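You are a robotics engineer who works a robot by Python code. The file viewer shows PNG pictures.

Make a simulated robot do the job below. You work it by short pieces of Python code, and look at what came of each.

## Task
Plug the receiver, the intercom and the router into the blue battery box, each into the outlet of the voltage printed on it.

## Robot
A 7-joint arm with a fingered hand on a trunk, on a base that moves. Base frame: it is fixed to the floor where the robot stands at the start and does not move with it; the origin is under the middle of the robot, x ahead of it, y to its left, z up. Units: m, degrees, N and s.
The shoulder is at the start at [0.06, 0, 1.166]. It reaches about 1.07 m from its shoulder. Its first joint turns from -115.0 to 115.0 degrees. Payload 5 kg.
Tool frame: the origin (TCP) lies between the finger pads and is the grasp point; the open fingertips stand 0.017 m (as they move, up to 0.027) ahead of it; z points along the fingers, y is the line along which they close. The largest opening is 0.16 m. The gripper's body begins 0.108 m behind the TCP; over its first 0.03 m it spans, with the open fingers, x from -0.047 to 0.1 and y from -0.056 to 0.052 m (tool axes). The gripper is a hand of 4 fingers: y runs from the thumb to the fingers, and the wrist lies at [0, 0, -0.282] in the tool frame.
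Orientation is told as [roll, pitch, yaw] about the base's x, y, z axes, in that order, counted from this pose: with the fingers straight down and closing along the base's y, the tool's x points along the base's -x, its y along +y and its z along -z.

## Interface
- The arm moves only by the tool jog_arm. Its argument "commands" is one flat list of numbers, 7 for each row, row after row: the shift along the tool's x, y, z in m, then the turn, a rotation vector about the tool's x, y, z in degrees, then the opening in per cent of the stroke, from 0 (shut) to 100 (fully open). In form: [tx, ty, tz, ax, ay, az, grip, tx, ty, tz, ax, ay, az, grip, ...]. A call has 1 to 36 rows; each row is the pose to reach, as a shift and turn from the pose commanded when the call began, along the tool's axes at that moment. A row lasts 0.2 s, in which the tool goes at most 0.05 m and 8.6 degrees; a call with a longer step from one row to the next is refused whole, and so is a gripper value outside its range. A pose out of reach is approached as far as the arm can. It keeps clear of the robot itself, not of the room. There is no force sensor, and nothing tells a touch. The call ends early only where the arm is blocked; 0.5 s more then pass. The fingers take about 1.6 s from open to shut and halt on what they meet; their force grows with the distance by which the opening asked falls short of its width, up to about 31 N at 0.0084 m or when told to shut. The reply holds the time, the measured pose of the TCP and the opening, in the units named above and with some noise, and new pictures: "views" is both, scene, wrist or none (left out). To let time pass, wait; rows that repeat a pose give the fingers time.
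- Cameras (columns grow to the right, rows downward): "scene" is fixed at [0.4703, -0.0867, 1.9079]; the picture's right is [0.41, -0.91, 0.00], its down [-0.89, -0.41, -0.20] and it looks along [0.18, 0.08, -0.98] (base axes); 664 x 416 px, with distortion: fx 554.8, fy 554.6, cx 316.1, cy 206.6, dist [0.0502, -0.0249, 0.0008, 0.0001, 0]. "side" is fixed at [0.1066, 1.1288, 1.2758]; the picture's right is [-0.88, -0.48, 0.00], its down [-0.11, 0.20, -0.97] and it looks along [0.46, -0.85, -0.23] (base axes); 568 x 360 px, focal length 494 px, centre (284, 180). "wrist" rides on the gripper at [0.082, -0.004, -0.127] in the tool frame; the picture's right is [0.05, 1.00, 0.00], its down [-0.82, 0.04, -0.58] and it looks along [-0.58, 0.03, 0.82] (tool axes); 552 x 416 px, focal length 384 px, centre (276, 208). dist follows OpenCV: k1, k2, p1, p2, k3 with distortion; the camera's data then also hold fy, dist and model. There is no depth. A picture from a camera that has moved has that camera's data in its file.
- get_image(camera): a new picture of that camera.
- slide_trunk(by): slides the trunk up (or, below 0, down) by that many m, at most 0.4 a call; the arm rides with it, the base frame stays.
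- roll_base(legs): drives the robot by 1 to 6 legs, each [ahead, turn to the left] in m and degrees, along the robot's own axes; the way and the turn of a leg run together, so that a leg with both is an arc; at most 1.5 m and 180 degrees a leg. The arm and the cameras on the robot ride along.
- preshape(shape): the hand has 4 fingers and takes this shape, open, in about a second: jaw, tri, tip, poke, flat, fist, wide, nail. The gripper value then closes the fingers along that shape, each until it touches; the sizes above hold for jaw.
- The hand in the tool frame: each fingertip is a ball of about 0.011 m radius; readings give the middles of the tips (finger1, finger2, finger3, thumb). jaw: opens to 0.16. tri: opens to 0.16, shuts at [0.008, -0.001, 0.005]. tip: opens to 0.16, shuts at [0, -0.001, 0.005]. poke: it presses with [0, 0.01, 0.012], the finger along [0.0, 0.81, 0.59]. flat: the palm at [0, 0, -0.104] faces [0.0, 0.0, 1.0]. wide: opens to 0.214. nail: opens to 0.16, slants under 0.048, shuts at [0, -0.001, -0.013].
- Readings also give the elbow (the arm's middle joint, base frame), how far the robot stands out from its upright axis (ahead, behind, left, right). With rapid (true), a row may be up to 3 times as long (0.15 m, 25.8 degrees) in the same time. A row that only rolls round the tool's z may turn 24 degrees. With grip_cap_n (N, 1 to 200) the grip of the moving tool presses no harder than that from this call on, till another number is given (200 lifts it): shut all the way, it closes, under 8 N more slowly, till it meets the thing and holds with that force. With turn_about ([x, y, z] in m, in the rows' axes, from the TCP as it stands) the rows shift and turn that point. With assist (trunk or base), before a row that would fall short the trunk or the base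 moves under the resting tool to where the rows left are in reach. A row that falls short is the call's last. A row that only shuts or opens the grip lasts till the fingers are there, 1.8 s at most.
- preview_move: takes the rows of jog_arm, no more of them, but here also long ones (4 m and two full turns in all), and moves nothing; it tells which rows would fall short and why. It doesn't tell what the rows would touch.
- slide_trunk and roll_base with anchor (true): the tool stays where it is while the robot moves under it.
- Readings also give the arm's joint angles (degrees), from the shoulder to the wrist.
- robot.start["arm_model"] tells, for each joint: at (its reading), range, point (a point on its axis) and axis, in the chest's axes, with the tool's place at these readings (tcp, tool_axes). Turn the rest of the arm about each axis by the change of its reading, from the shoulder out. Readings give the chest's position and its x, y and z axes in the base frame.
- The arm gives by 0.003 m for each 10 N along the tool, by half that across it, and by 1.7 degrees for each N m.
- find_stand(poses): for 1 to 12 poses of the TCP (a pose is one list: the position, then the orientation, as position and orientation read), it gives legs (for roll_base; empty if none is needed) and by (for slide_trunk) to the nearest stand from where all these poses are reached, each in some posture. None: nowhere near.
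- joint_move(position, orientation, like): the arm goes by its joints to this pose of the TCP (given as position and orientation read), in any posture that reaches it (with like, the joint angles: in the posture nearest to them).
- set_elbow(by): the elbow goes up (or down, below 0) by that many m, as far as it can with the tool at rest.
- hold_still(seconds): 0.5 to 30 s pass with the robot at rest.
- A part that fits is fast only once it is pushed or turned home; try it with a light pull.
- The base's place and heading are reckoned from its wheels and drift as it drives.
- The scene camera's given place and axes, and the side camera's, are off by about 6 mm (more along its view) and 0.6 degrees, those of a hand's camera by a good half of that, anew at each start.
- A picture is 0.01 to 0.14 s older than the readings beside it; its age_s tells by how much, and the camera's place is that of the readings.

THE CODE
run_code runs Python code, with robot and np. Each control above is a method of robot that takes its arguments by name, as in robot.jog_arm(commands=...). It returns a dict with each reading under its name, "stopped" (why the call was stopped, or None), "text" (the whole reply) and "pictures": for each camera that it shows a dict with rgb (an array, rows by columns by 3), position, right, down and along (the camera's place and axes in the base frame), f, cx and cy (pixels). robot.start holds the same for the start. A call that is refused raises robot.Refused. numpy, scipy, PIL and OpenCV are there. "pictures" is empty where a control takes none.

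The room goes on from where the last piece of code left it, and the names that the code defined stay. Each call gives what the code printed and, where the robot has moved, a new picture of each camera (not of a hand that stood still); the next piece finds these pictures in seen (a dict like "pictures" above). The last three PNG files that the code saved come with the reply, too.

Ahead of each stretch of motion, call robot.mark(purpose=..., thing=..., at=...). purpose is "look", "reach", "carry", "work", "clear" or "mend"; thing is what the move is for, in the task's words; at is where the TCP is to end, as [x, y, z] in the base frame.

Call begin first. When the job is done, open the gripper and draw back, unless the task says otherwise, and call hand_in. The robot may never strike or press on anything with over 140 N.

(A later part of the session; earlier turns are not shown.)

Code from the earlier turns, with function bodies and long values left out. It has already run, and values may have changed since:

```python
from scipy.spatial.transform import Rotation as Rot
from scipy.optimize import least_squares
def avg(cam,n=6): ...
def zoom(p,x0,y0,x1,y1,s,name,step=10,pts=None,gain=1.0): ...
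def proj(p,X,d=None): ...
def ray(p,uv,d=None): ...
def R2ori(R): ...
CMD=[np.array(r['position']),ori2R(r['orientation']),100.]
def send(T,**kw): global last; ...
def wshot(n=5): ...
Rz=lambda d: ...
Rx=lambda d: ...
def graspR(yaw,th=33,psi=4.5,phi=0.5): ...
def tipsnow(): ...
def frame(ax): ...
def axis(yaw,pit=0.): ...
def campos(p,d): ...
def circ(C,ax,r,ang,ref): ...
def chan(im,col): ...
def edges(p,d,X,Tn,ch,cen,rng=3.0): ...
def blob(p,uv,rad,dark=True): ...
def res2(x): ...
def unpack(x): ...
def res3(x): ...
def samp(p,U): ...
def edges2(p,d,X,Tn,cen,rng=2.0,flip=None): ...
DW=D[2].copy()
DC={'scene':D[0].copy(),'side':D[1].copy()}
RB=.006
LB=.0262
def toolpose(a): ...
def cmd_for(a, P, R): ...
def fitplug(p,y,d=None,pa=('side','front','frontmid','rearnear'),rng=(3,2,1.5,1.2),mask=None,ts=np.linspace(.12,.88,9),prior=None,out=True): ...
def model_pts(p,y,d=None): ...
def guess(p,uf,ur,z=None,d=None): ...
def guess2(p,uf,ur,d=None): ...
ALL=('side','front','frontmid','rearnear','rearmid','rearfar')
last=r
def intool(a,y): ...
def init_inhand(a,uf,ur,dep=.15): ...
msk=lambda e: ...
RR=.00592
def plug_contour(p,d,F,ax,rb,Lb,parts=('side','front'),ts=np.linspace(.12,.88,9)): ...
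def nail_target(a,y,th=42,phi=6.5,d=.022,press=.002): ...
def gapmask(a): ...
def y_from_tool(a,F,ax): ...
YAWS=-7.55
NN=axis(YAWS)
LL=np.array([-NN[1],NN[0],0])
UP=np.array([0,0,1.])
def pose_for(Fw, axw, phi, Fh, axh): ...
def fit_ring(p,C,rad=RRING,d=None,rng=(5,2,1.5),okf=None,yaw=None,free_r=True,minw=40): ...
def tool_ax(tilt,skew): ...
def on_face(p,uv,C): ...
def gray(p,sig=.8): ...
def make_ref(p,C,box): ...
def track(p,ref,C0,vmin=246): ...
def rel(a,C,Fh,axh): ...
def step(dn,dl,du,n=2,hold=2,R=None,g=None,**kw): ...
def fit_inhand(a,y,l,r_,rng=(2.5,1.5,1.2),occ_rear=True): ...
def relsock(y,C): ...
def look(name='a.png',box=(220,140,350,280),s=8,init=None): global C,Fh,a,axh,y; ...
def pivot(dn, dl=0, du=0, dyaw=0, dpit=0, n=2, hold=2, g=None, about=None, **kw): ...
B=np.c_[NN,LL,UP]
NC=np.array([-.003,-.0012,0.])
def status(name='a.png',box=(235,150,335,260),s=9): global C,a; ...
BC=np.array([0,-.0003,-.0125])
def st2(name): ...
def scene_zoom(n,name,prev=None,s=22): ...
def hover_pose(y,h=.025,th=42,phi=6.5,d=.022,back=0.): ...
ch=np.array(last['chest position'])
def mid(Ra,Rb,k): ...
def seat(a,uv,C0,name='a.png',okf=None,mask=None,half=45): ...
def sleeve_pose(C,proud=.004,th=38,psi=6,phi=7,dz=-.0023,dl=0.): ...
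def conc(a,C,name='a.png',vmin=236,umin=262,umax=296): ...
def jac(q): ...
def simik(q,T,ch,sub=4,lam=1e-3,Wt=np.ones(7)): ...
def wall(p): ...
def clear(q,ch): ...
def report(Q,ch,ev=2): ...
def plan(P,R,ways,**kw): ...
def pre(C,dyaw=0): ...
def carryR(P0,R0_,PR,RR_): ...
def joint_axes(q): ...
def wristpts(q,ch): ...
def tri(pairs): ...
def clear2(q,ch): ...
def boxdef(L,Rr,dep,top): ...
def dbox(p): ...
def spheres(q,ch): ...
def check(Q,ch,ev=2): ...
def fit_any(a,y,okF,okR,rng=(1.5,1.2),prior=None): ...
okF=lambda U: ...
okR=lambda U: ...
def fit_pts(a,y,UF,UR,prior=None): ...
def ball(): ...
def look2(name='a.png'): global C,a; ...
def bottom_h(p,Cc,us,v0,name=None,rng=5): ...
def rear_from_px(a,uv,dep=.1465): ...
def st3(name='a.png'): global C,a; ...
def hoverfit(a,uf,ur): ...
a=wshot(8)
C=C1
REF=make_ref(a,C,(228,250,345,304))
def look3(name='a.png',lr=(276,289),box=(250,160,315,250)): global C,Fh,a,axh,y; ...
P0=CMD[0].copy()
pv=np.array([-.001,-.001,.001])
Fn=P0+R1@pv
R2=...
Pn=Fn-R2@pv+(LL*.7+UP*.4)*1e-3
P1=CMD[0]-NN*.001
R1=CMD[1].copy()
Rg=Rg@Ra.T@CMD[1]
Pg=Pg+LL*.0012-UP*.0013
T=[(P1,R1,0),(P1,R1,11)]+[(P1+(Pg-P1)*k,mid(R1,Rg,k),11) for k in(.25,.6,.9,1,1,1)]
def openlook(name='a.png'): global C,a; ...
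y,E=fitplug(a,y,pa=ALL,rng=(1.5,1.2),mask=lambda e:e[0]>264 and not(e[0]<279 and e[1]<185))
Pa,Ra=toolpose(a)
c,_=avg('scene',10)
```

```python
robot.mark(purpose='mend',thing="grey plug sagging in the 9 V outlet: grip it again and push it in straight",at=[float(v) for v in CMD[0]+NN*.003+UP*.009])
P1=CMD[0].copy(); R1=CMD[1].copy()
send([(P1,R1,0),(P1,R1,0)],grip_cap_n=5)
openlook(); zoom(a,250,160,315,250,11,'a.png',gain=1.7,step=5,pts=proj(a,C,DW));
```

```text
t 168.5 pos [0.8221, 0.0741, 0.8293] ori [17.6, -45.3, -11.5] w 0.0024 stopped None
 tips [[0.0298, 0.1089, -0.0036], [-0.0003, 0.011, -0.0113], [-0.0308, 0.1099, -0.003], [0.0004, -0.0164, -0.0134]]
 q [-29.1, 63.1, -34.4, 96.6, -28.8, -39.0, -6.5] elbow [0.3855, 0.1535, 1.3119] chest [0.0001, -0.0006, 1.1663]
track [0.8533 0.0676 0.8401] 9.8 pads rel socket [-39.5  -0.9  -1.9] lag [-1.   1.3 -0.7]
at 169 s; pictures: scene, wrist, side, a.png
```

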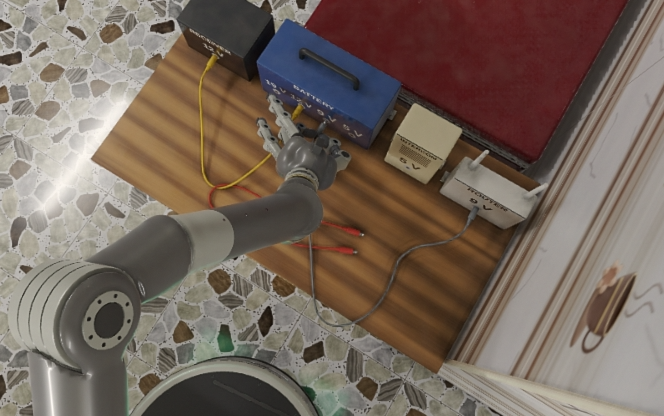

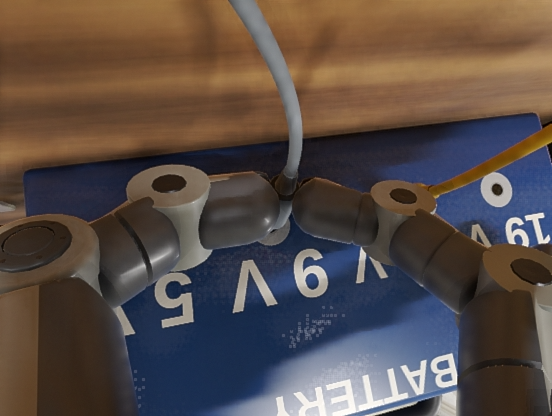

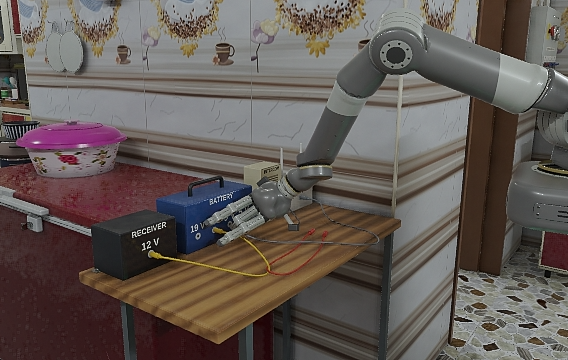

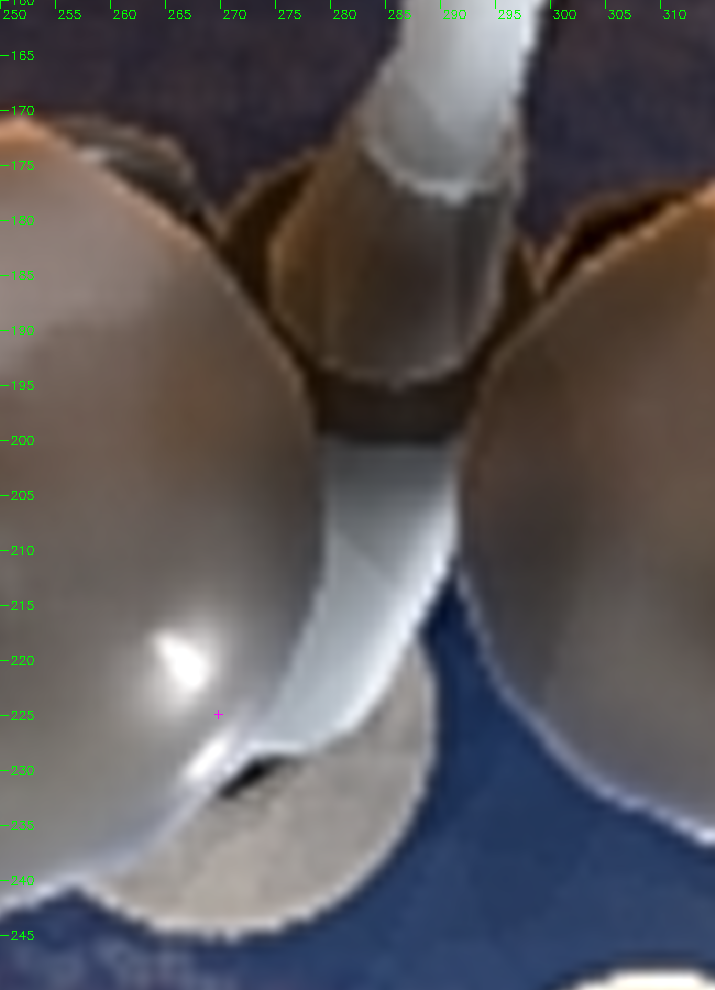

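```python
UF=[(273,228.3),(276,228.6),(279,227.7),(282,225.7),(284.5,222.6)]
UR=[(270.3,181),(273,177),(277,174),(279,199.8),(283,200.6),(287,200.5),(290.5,199.4),(298.6,184)]
y=fit_pts(a,init_inhand(a,(274.5,215.5),(284.8,186.3),dep=.148),UF,UR); Fh,axh=intool(a,y); relsock(y,C)
Pa,Ra=toolpose(a); print('nails',((Pa+Ra@NC-C)@B*1e3).round(1), 'rear in tool',Fh-axh*LB)
X=np.vstack([circ(y[:3]-axis(*y[3:])*k,axis(*y[3:]),RR,np.radians(np.arange(0,360,20)),UP) for k in(0,LB)])
zoom(a,250,160,315,250,11,'a.png',gain=1.7,step=5,pts=proj(a,X,DW));
```

```text
[-0.7  0.8  0.5 -0.1 -0.5 -1.5 -0.6  1.5  1.6  0.6 -0.3 -1.7  0.2]
front in tool [-0.0218 -0.0039  0.011 ] tilt 27.5 skew 7.5
plug front [-7.3  0.6 -2.9] pin ball [-1.1  0.3 -1. ] rear [-32.3   2.  -10.6] yaw,pitch -3.0 17.0
nails [-28.6   1.3  -8.3] rear in tool [ 0.0012 -0.0005 -0.001 ]
at 169 s; pictures: a.png
```

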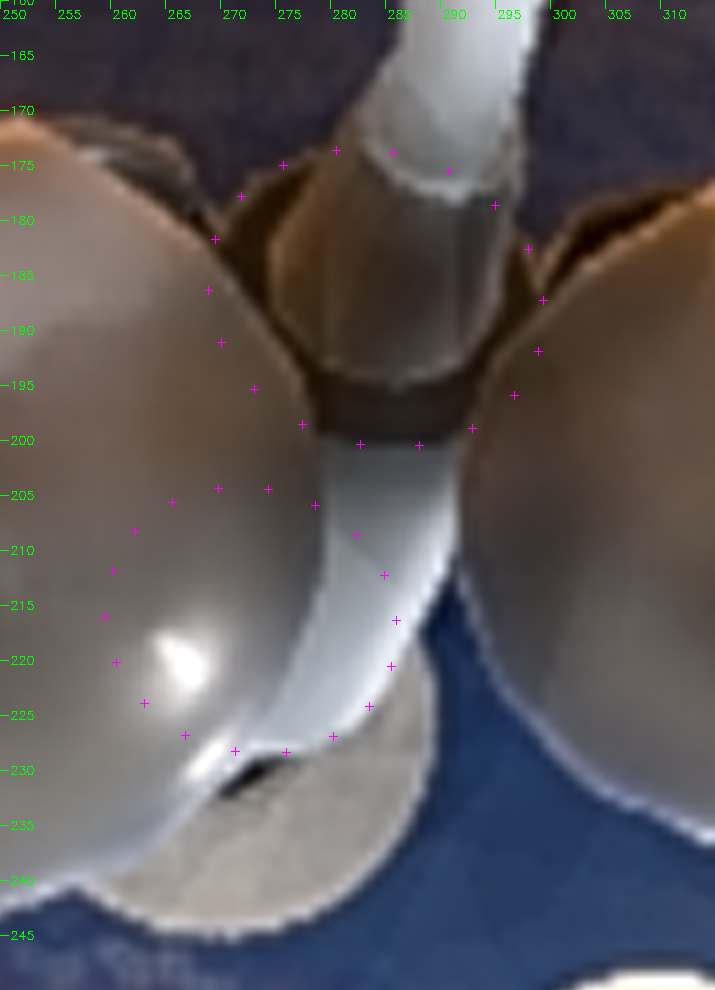

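```python
pv=Fh-axh*.024; Lb=.024+.0067
Rw=graspR(YAWS,42,8,12)
piv0=Pa+Ra@pv; v0=(C+B@np.array([-1.1,.3,-1.0])*1e-3-piv0); v0/=np.linalg.norm(v0)
T=[]
for k,n_ in((.0,.3),(.25,.6),(.5,.8),(.75,1.0),(1,1.2),(1,1.2),(1,1.2)):
    v=v0*(1-k)+NN*k; v/=np.linalg.norm(v); R=mid(Ra,Rw,k)
    pw=C+NN*n_*1e-3+B@np.array([0,.3,-1.0])*1e-3*(1-k)-v*Lb
    T.append((*cmd_for(a,pw-R@pv,R),0))
print([((t[0]-CMD[0])@B*1e3).round(1) for t in T])
send(T)
openlook(); zoom(a,250,160,315,250,11,'a.png',gain=1.7,step=5,pts=proj(a,C,DW));
```

```text
[array([ 1.2,  0. , -0.1]), array([ 0.9, -0.4,  2.4]), array([ 0.7, -0.9,  4.9]), array([ 0.6, -1.4,  7.4]), array([ 0.7, -1.9, 10. ]), array([ 0.7, -1.9, 10. ]), array([ 0.7, -1.9, 10. ])]
t 170.1 pos [0.822, 0.0734, 0.8411] ori [16.5, -42.7, -10.7] w 0.0025 stopped None
 tips [[0.0306, 0.0997, 0.0023], [-0.0003, 0.011, -0.0113], [-0.0297, 0.1003, 0.0009], [0.0002, -0.0146, -0.0135]]
 q [-27.3, 60.5, -32.8, 95.5, -38.6, -34.6, -1.8] elbow [0.3856, 0.143, 1.3275] chest [0.0, -0.0006, 1.1663]
track [0.8528 0.0666 0.8411] 15.5 pads rel socket [-38.2  -2.    8.8] lag [-1.   1.8 -2. ]
at 170 s; pictures: scene, wrist, side, a.png
```

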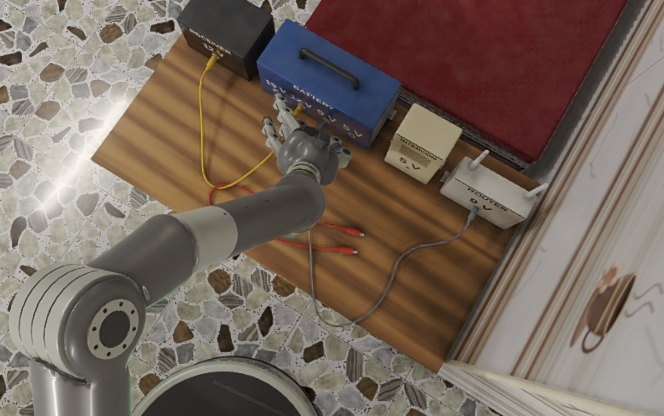

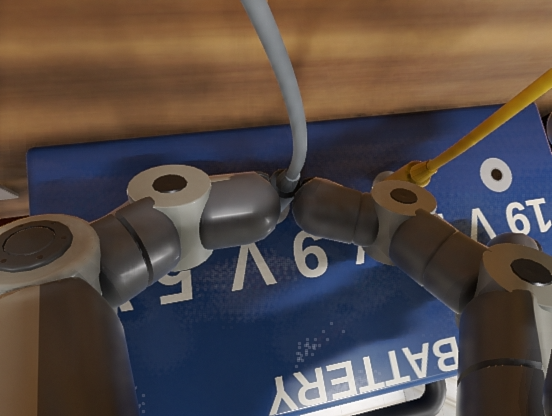

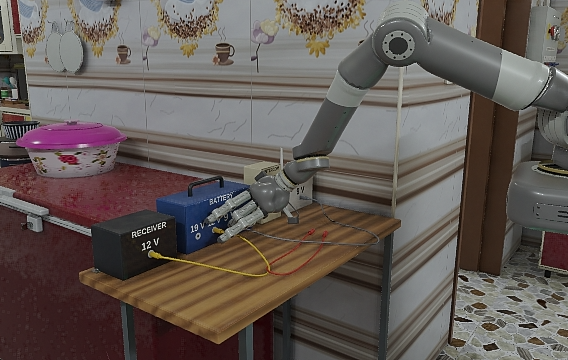

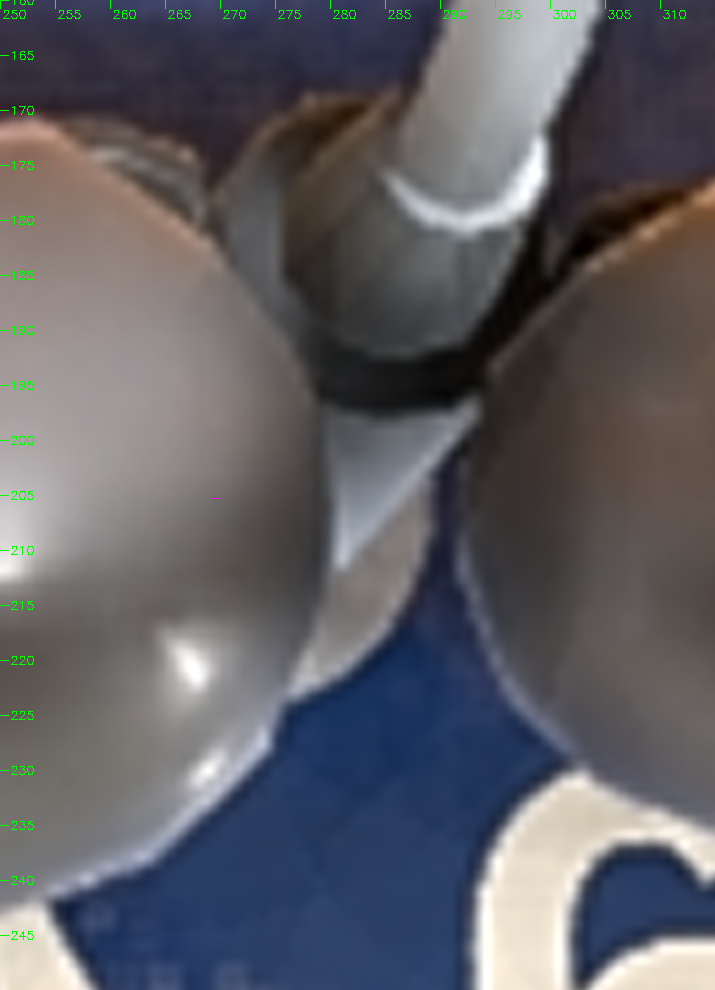

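```python
def fit_pts2(a,y,UF,UR,US,prior=None):
    AN=np.radians(np.arange(0,360,1.))
    def f(y):
        F,ax=y[:3],axis(*y[3:]); out=[]
        for C_,U in((F,UF),(F-ax*LB,UR)):
            if not len(U): continue
            u=proj(a,circ(C_,ax,RR,AN,UP),DW); c0=proj(a,C_,DW)[0]
            an=np.arctan2(*(u-c0).T[::-1]); rr=np.linalg.norm(u-c0,axis=1); U=np.array(U,float)
            out+=list((np.linalg.norm(U-c0,axis=1)-np.interp(np.arctan2(*(U-c0).T[::-1]),an,rr,period=2*np.pi))/.3)
        for u in US:
            c0,v=ray(a,u,DW); n=np.cross(v,ax); n/=np.linalg.norm(n); out.append((abs((F-c0)@n)-RB)/.00012)
        return np.r_[out,[] if prior is None else prior(y)]
    q=least_squares(f,y,x_scale=[.001]*3+[1,1]); print(q.fun.round(1)); return q.x
UR=[(269.2,179),(271,174.5),(275,170.3),(280,168.3),(285,168),(280,196.8),(285,197.6),(290,196.8),(299.8,182)]
US=[(292.5,198),(288,203),(284,208),(281,211.5)]
y=fit_pts2(a,np.r_[C-NN*.007,YAWS,0],[],UR,US,prior=lambda y:[((y[:3]+axis(*y[3:])*.0067-C)@UP)/.0005]); Fh,axh=intool(a,y); relsock(y,C)
Pa,Ra=toolpose(a); print('nails',((Pa+Ra@NC-C)@B*1e3).round(1),'finger3',((Pa+Ra@a['tips'][2]-C)@B*1e3).round(1))
X=np.vstack([circ(y[:3]-axis(*y[3:])*k,axis(*y[3:]),RR,np.radians(np.arange(0,360,20)),UP) for k in(0,LB)])
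zoom(a,250,160,315,230,13,'a.png',gain=1.7,step=5,pts=proj(a,X,DW))
c,_=avg('scene',10); zoom(c,300,105,345,150,20,'b.png',step=5,gain=1.6,pts=proj(c,np.array([C,y[:3],y[:3]-axis(*y[3:])*LB]),DC['scene']));
```

```text
[ 0.3  0.1  0.1 -0.4 -0.3  0.3 -0.2 -0.6  0.6  0.4 -0.4  0.1 -0.1  0. ]
front in tool [-0.0168 -0.0046  0.0153] tilt 39.3 skew 9.1
plug front [-6.8 -0.  -0.3] pin ball [-0.3 -0.2 -0. ] rear [-33.    0.8  -1.4] yaw,pitch -1.7 2.5
nails [-27.6   0.1   1.9] finger3 [-21.5  97.5  40.4]
at 170 s; pictures: a.png, b.png
```

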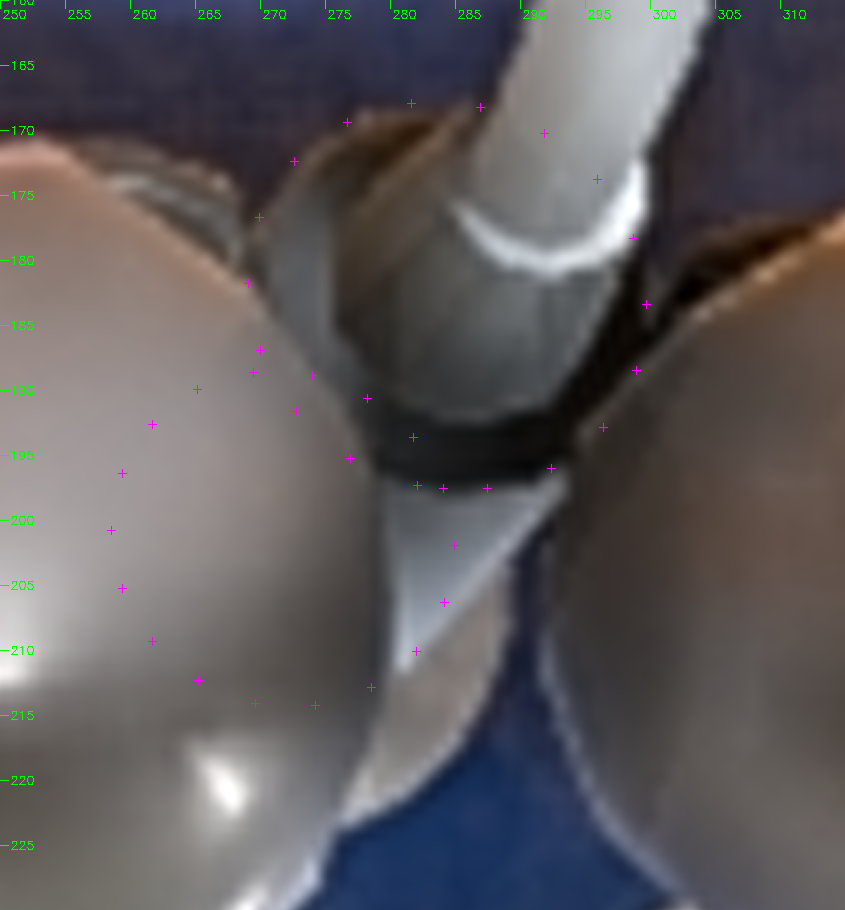

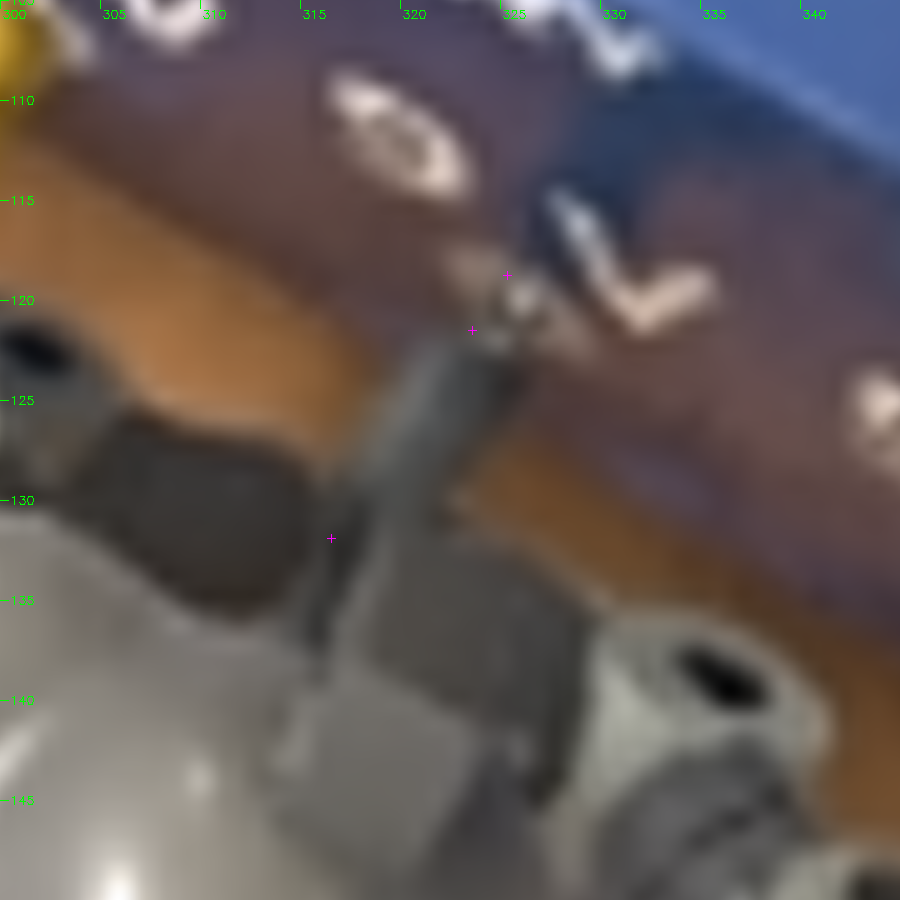

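```python
P0=CMD[0].copy(); R1=CMD[1].copy(); pv=np.array([-.002,-.001,0]); Fn=P0+R1@pv
R2=Rz(-1.5)@R1; Pn=Fn-R2@pv+(-LL*.7+UP*1.1)*1e-3
send([(Pn+NN*k*1e-3,R2,0) for k in(.2,.21,.22,1.5,3,4.5,4.5,4.5)],grip_cap_n=25)
openlook(); zoom(a,250,160,315,230,13,'a.png',gain=1.7,step=5,pts=proj(a,C,DW))
Pa,Ra=toolpose(a); print('nails',((Pa+Ra@NC-C)@B*1e3).round(1),'finger3',((Pa+Ra@a['tips'][2]-C)@B*1e3).round(1))
c,_=avg('scene',10); zoom(c,300,105,345,150,20,'b.png',step=5,gain=1.6);
```

```text
t 171.8 pos [0.8277, 0.0723, 0.8427] ori [16.6, -42.8, -12.2] w 0.0 stopped None
 tips [[0.03, 0.0945, 0.0042], [-0.0005, 0.0061, -0.0139], [-0.0306, 0.0949, 0.0039], [-0.0007, -0.0109, -0.0153]]
 q [-27.5, 60.6, -32.7, 94.8, -38.8, -32.7, -1.2] elbow [0.386, 0.1437, 1.3246] chest [0.0001, -0.0006, 1.1663]
track [0.8533 0.0675 0.84  ] 18.9 pads rel socket [-33.4  -1.9  10.1] lag [-1.6  0.3 -1. ]
nails [-22.7  -0.1   3.1] finger3 [-10.9  92.5  39.1]
at 172 s; pictures: scene, wrist, side, a.png, b.png
```

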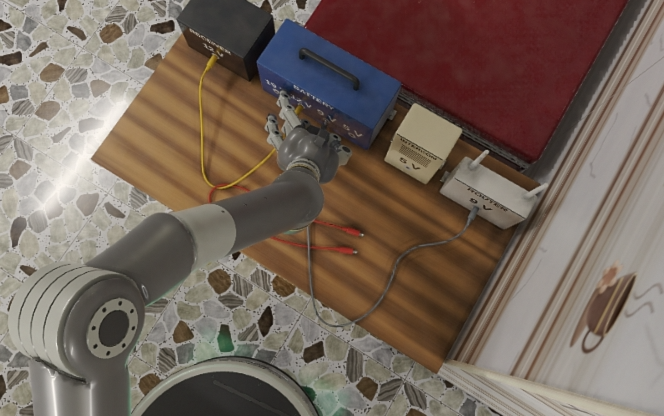

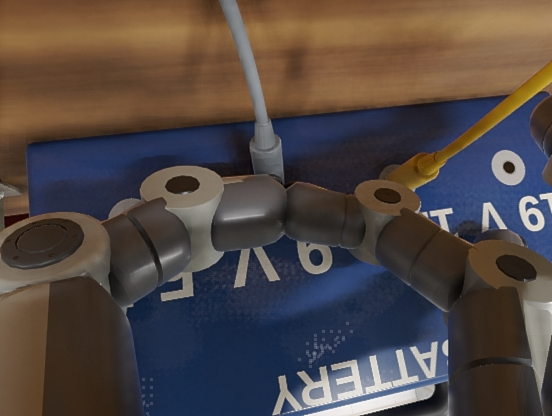

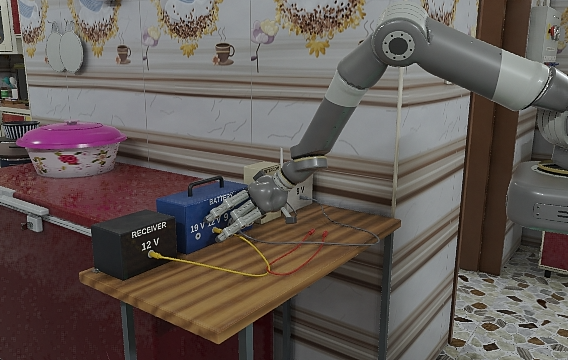

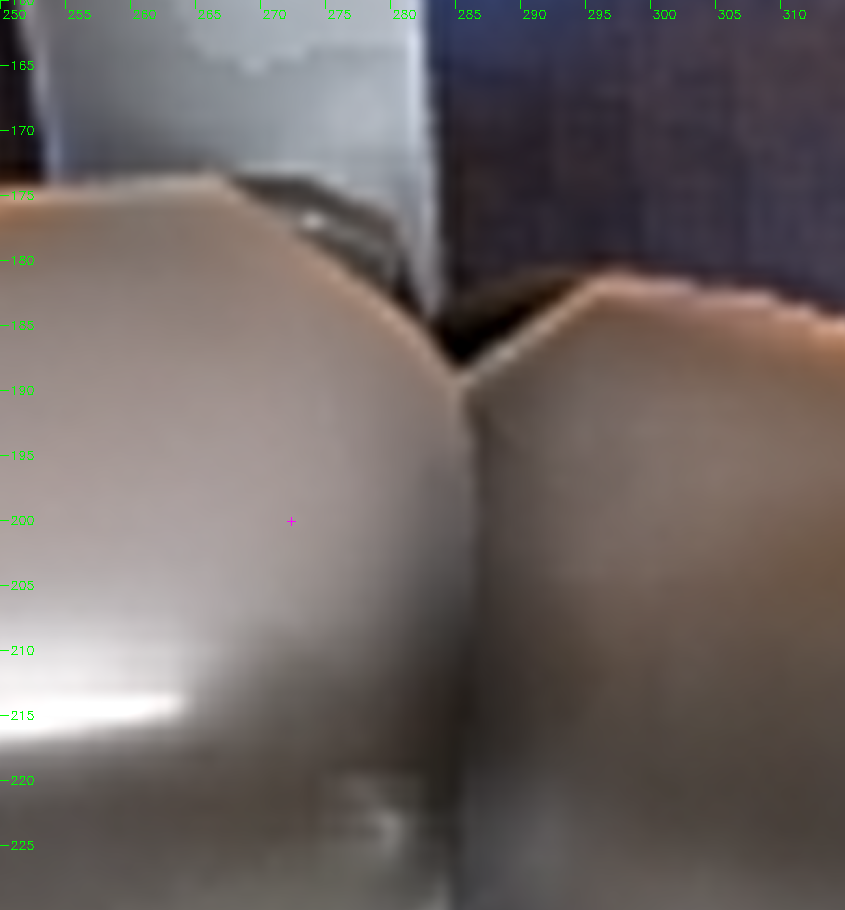

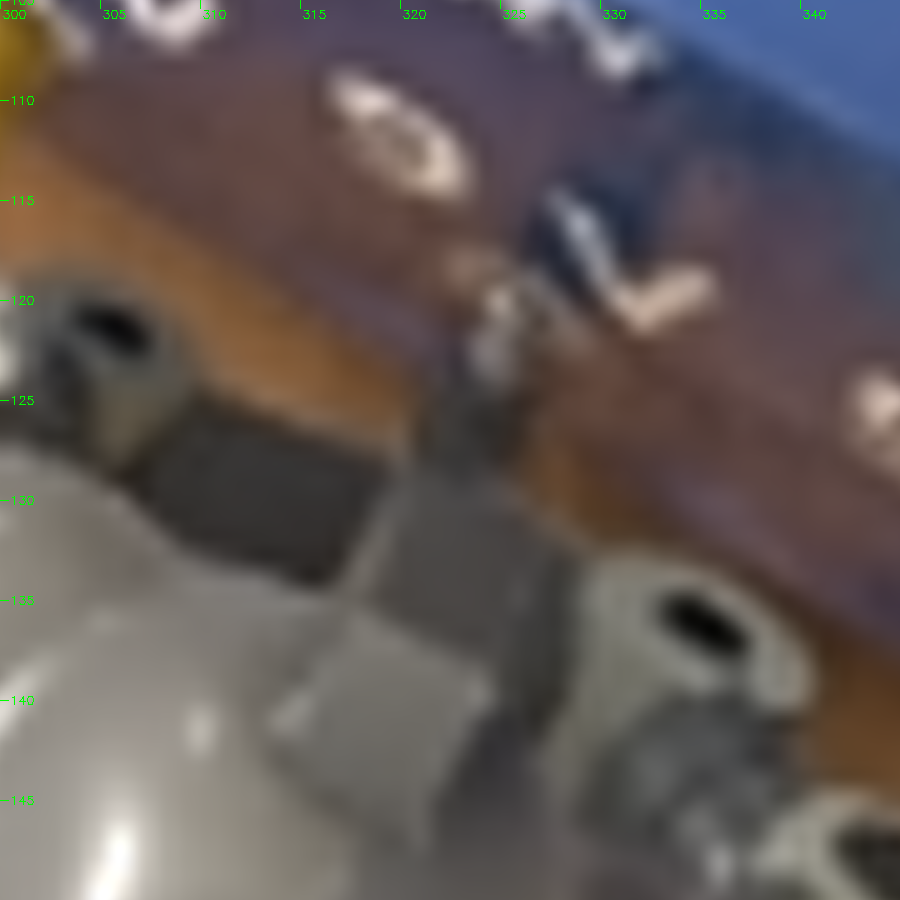

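```python
zoom(a,235,105,305,195,11,'a.png',gain=1.7,step=5)
s_,_=avg('side',10); zoom(s_,200,195,280,260,13,'b.png',step=10,gain=1.6);
```

```text
at 172 s; pictures: a.png, b.png
```

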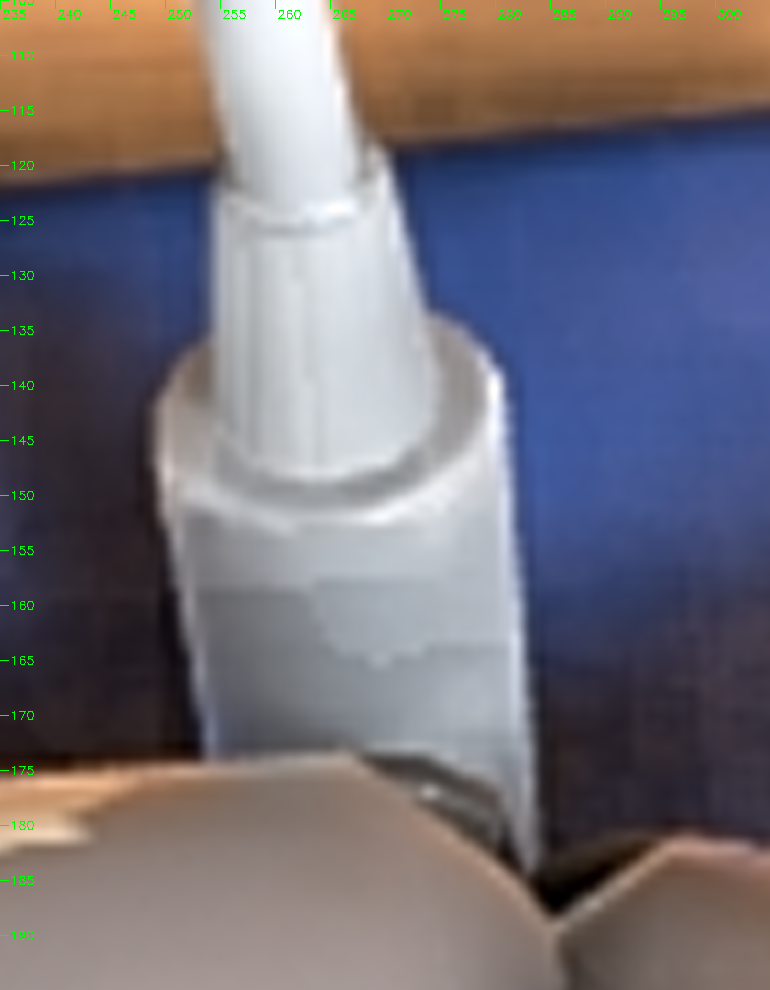

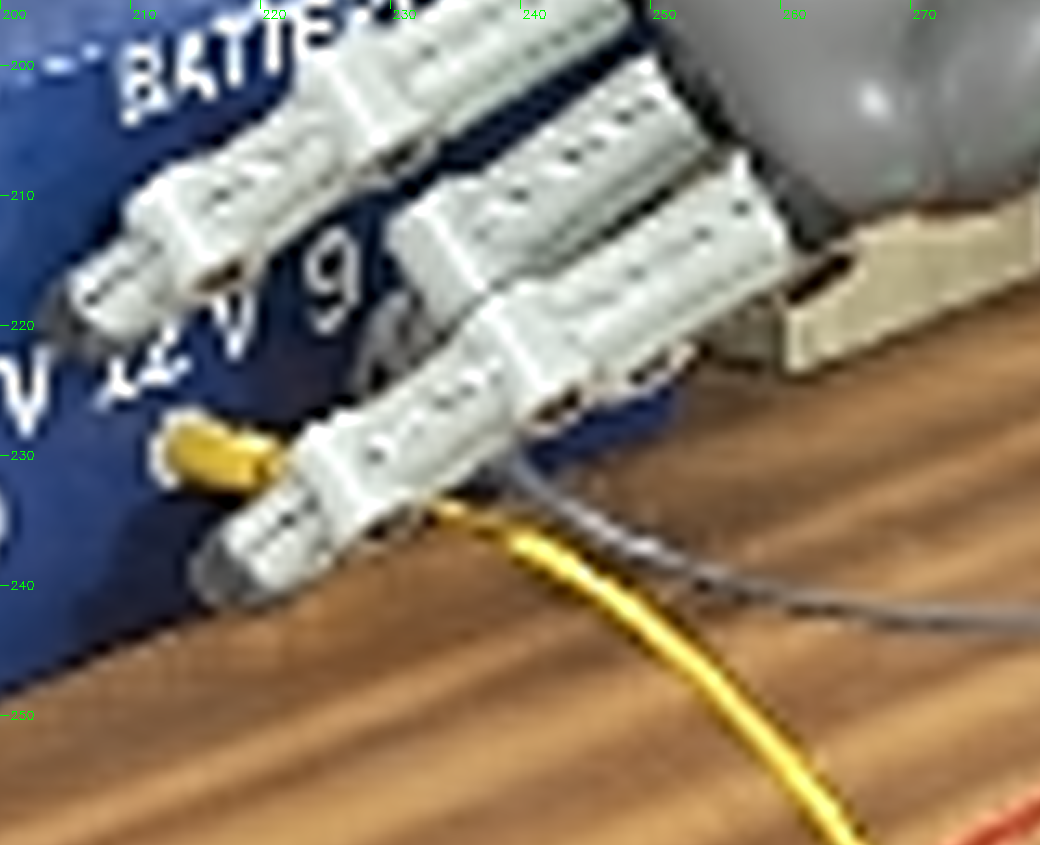

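```python
UR=[(249.2,143),(250.5,139),(253.5,135.7),(275,133.4),(278.5,136),(280.7,140),(258,151.7),(264,152.6),(270,151.2),(276,147.6)]
US=[(250.3,153),(251.8,162),(253.3,172),(281.6,150),(282.4,160),(283.3,170),(284.2,182)]
y=fit_pts2(a,np.r_[C-NN*.007-UP*.003,YAWS+4,28],[],UR,US); relsock(y,C); F3,ax3=intool(a,y)
y2=fit_pts2(a,y,[],UR,US,prior=lambda y:((y[:3]+axis(*y[3:])*.0067-C+NN*.001+UP*.0007)@B)/np.array([.0007,.0004,.0004])); relsock(y2,C)
X=np.vstack([circ(y2[:3]-axis(*y2[3:])*k,axis(*y2[3:]),RR,np.radians(np.arange(0,360,20)),UP) for k in(0,LB)])
zoom(a,235,105,305,215,9,'a.png',gain=1.7,step=5,pts=proj(a,X,DW))
c,_=avg('scene',10); zoom(c,300,105,345,150,20,'b.png',step=5,gain=1.6,pts=proj(c,np.array([C,y2[:3]]),DC['scene']));
```

```text
[-0.6 -0.6 -0.1  0.3 -0.   0.7  0.2  1.4  0.  -2.1  0.1  0.1  0.6  0.2  0.   0.2 -0.2]
plug front [-9.  -1.5 -2.6] pin ball [-3.5 -0.8  0.7] rear [-31.3  -4.6 -16. ] yaw,pitch 7.8 30.7
front in tool [-0.0093 -0.0054  0.0129] tilt 13.8 skew -7.0
[-0.2 -0.5 -0.5 -0.1  0.1  1.4 -0.   1.  -0.2 -1.8  0.8  0.9  1.7  0.7  0.5  0.6  0.1 -0.6 -0.7  0.6]
plug front [-7.2 -1.1 -3.7] pin ball [-1.6 -0.3 -0.6] rear [-29.8  -4.3 -16.6] yaw,pitch 8.1 29.3
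at 172 s; pictures: a.png, b.png
```

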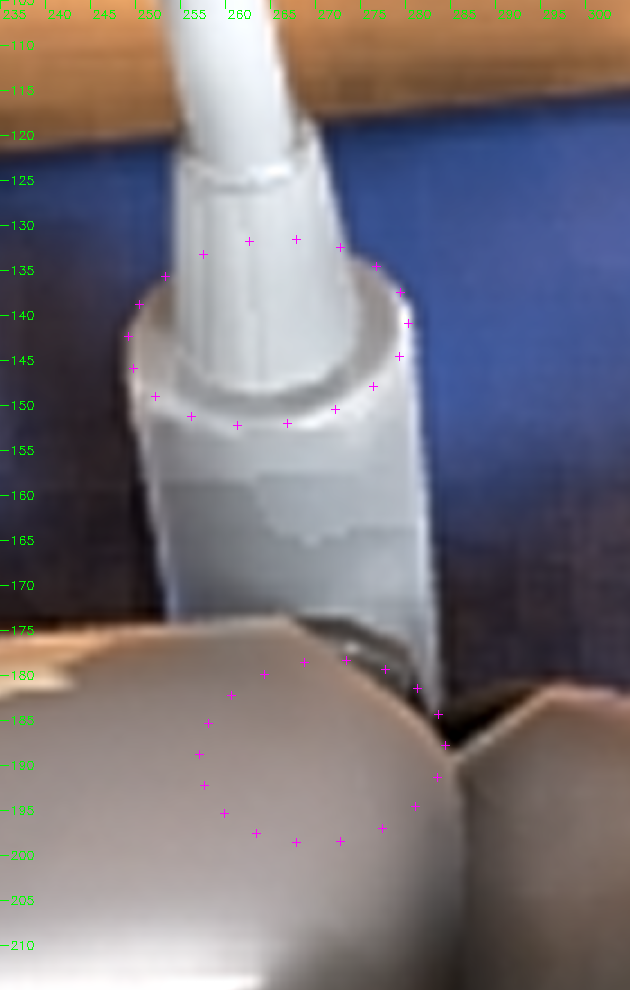

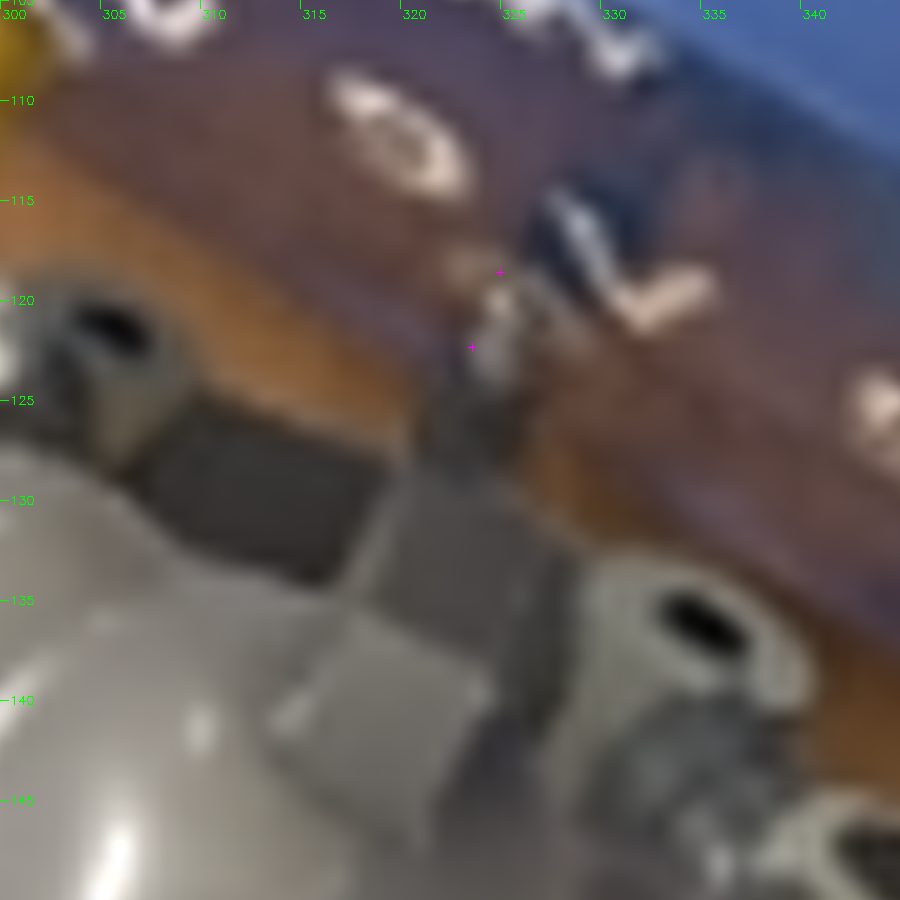

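```python
y=y2*.65+y*.35; E_=np.array([-.0045,-.0012,-.0005])
Rw=graspR(YAWS,51,7,11); pt=y[:3]-axis(*y[3:])*.0195
Pg,Rg=cmd_for(a,pt-Rw@E_,Rw); print(((Pg-CMD[0])@B*1e3).round(1),R2ori(Rg))
P1=CMD[0]-NN*.001; R1=CMD[1].copy()
T=[(P1,R1,0),(P1,R1,12)]+[(P1+((Pg-P1)@NN)*NN*min(1,k*1.6)+((Pg-P1)@LL)*LL*min(1,k*2.5)+((Pg-P1)@UP)*UP*k,mid(R1,Rg,min(1,k*1.3)),12) for k in(.15,.4,.65,.88,1,1,1)]
check(simik(last['joint angles'],T,ch,sub=2),ch,4)
send(T,grip_cap_n=5)
a=wshot(8); C,e,n=track(a,REF,C); Pa,Ra=toolpose(a); print('track',C,round(e,1),'edge rel socket',((Pa+Ra@E_-C)@B*1e3).round(1),'lag',((CMD[0]-Pa)@B*1e3).round(1))
zoom(a,240,165,330,265,10,'a.png',gain=1.7,step=5,pts=proj(a,C,DW));
```

```text
[ -2.1  -3.3 -17.9] [ 17.6128 -50.9507 -14.2883]
0 [-27.  61. -33.  95. -39. -33.  -1.] box 0.008 f3c bat wall 0.328 wr2 table 0.033 f1c
4 [-33.  66. -38.  98. -16. -42. -11.] box 0.013 f3c bat wall 0.322 wr2 table 0.017 f1c
8 [-34.  67. -38.  98. -12. -43. -13.] box 0.014 f3c bat wall 0.322 wr2 table 0.009 cam
t 174.5 pos [0.824, 0.0683, 0.8235] ori [17.6, -51.1, -14.1] w 0.0182 stopped None
 tips [[0.0297, 0.1253, -0.0153], [-0.0001, 0.02, -0.0119], [-0.0292, 0.1255, -0.0152], [0.0, -0.0218, -0.0142]]
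 q [-33.4, 67.3, -38.0, 98.3, -12.4, -43.3, -12.9] elbow [0.3805, 0.1824, 1.2861] chest [0.0001, -0.0006, 1.1663]
track [0.8504 0.0672 0.8404] 17.7 edge rel socket [-23.5  -4.4 -12.6] lag [-0.   1.7 -2. ]
at 175 s; pictures: scene, wrist, side, a.png
```

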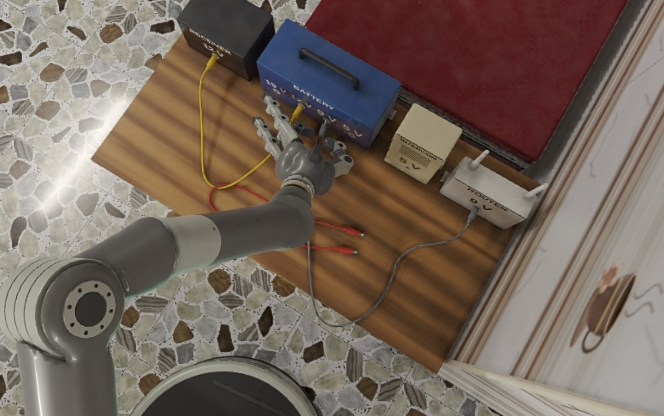

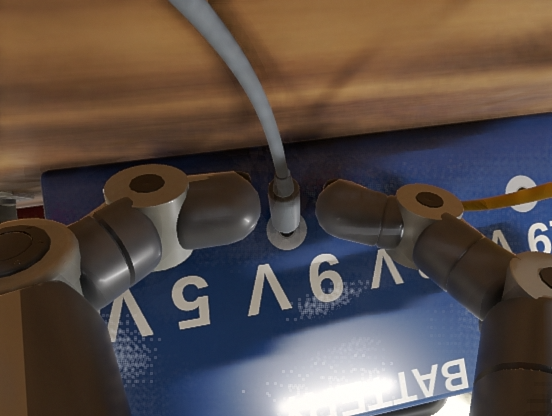

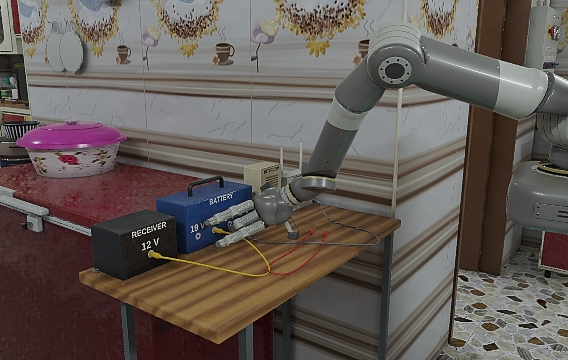

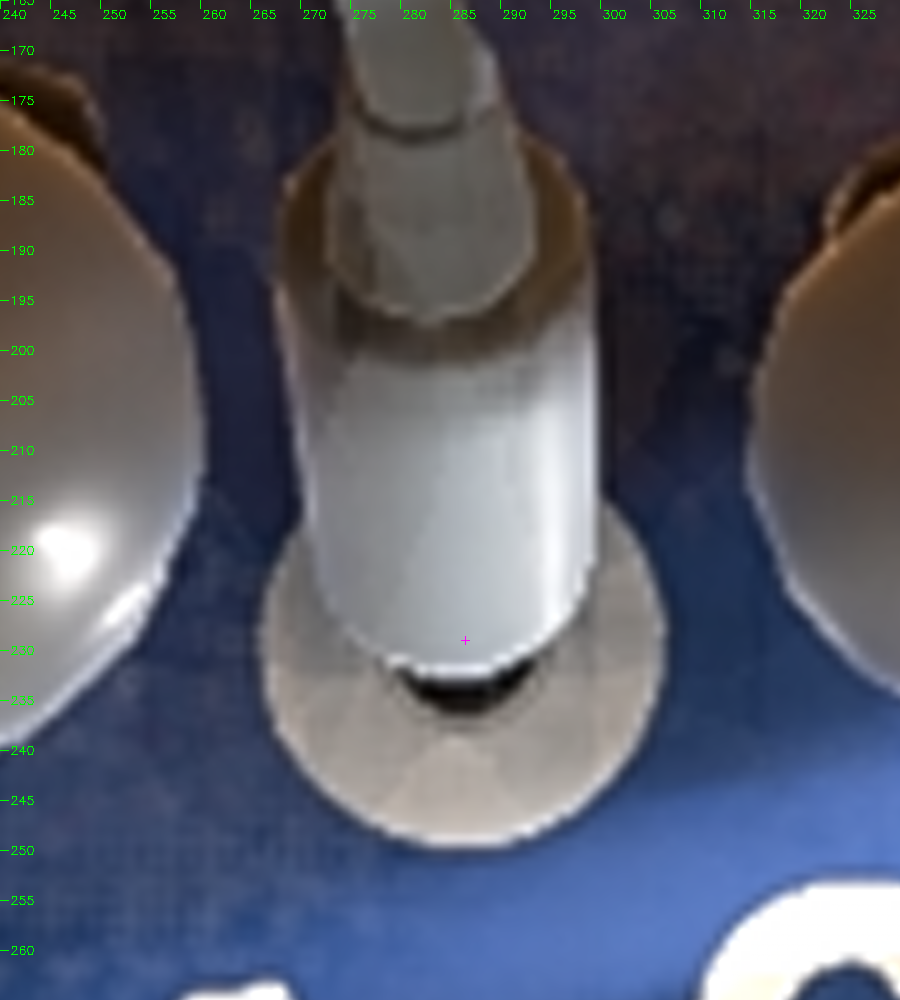

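```python
Cn,rr,u,E1=fit_ring(a,on_face(a,(286.3,229),C),rng=(2,1.2),minw=15,okf=lambda E:E[:,1]>219); print(Cn,rr,u)
y=init_inhand(a,(285.2,221),(283.3,188.8),dep=.145); y,E=fitplug(a,y,pa=ALL,rng=(1.5,1.2),mask=lambda e:not(273<e[0]<294 and e[1]<185)); relsock(y,Cn); F3,ax3=intool(a,y)
def crossing(F,ax,zn=-.0005):
    d=(F[2]-zn)/ax[2]; p=F-ax*d; print('contact d %.1f mm, x_c %.1f, y %.1f; rear in tool'%(d*1e3,p[0]*1e3,p[1]*1e3),((F-ax*LB)*1e3).round(1))
crossing(F3,ax3)
zoom(a,255,165,315,255,11,'a.png',gain=1.7,step=5,pts=np.vstack([E,E1]));
```

```text
[0.8504 0.0672 0.8405] 0.009242832555239722 [286.2991 229.0723]
plug [ 0.8416  0.0669  0.8364  0.226  26.6937] rms px 0.33 sd [0.0007 0.0001 0.0001 0.2028 0.2362]
plug front [-8.7 -1.5 -4.1] pin ball [-3.  -0.7 -1.1] rear [-31.9  -4.6 -15.8] yaw,pitch 7.8 26.7
front in tool [-0.0201  0.0014  0.0063] tilt 26.1 skew -5.3
contact d 15.6 mm, x_c -6.2, y -0.1; rear in tool [ 3.3 -1.1 -5.1]
at 175 s; pictures: a.png
```

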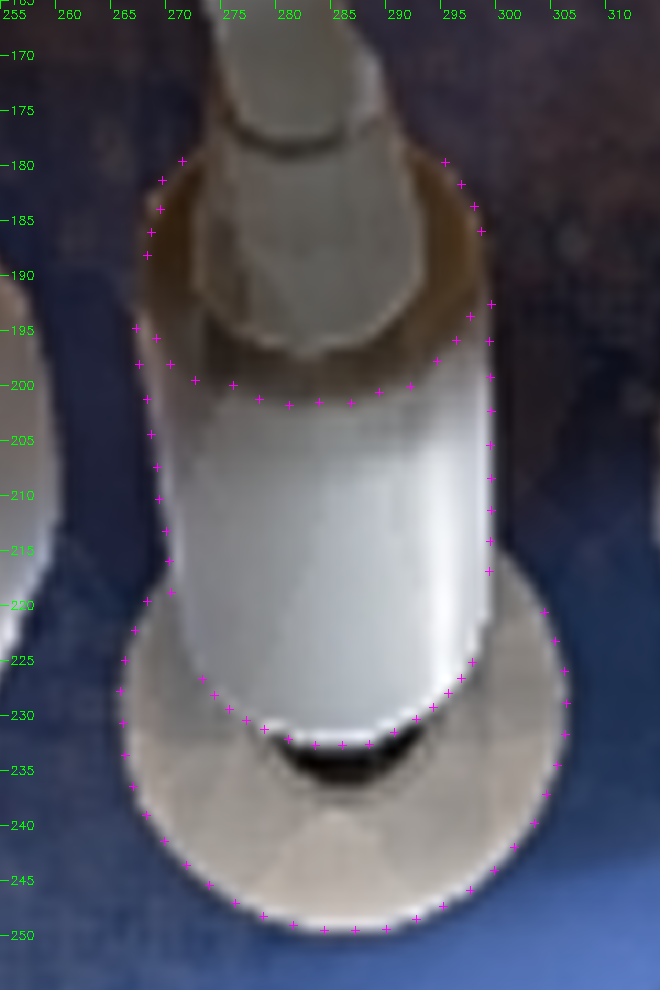

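```python
C=Cn
P1=CMD[0]-NN*.0028-UP*.0004+LL*.0014; R1=CMD[1].copy()
send([(P1,R1,12),(P1,R1,12),(P1,R1,0),(P1,R1,0)],grip_cap_n=5)
a=wshot(8); C,e,n=track(a,REF,C); Pa,Ra=toolpose(a); print('track',C,round(e,1),'edge rel socket',((Pa+Ra@E_-C)@B*1e3).round(1),'lag',((CMD[0]-Pa)@B*1e3).round(1))
zoom(a,255,165,315,255,11,'a.png',gain=1.7,step=5,pts=proj(a,C,DW));
```

```text
t 176.7 pos [0.8225, 0.0724, 0.8221] ori [17.6, -51.1, -14.1] w 0.0032 stopped None
 tips [[0.0311, 0.109, -0.0032], [-0.0002, 0.011, -0.0109], [-0.0295, 0.1093, -0.0031], [0.0, -0.0158, -0.0136]]
 q [-33.8, 67.3, -38.0, 98.7, -11.7, -43.5, -13.2] elbow [0.3795, 0.185, 1.2862] chest [0.0001, -0.0005, 1.1663]
track [0.851  0.0679 0.8402] 11.7 edge rel socket [-26.9  -2.7 -13.8] lag [ 0.2  0.7 -0.9]
at 177 s; pictures: scene, wrist, side, a.png
```

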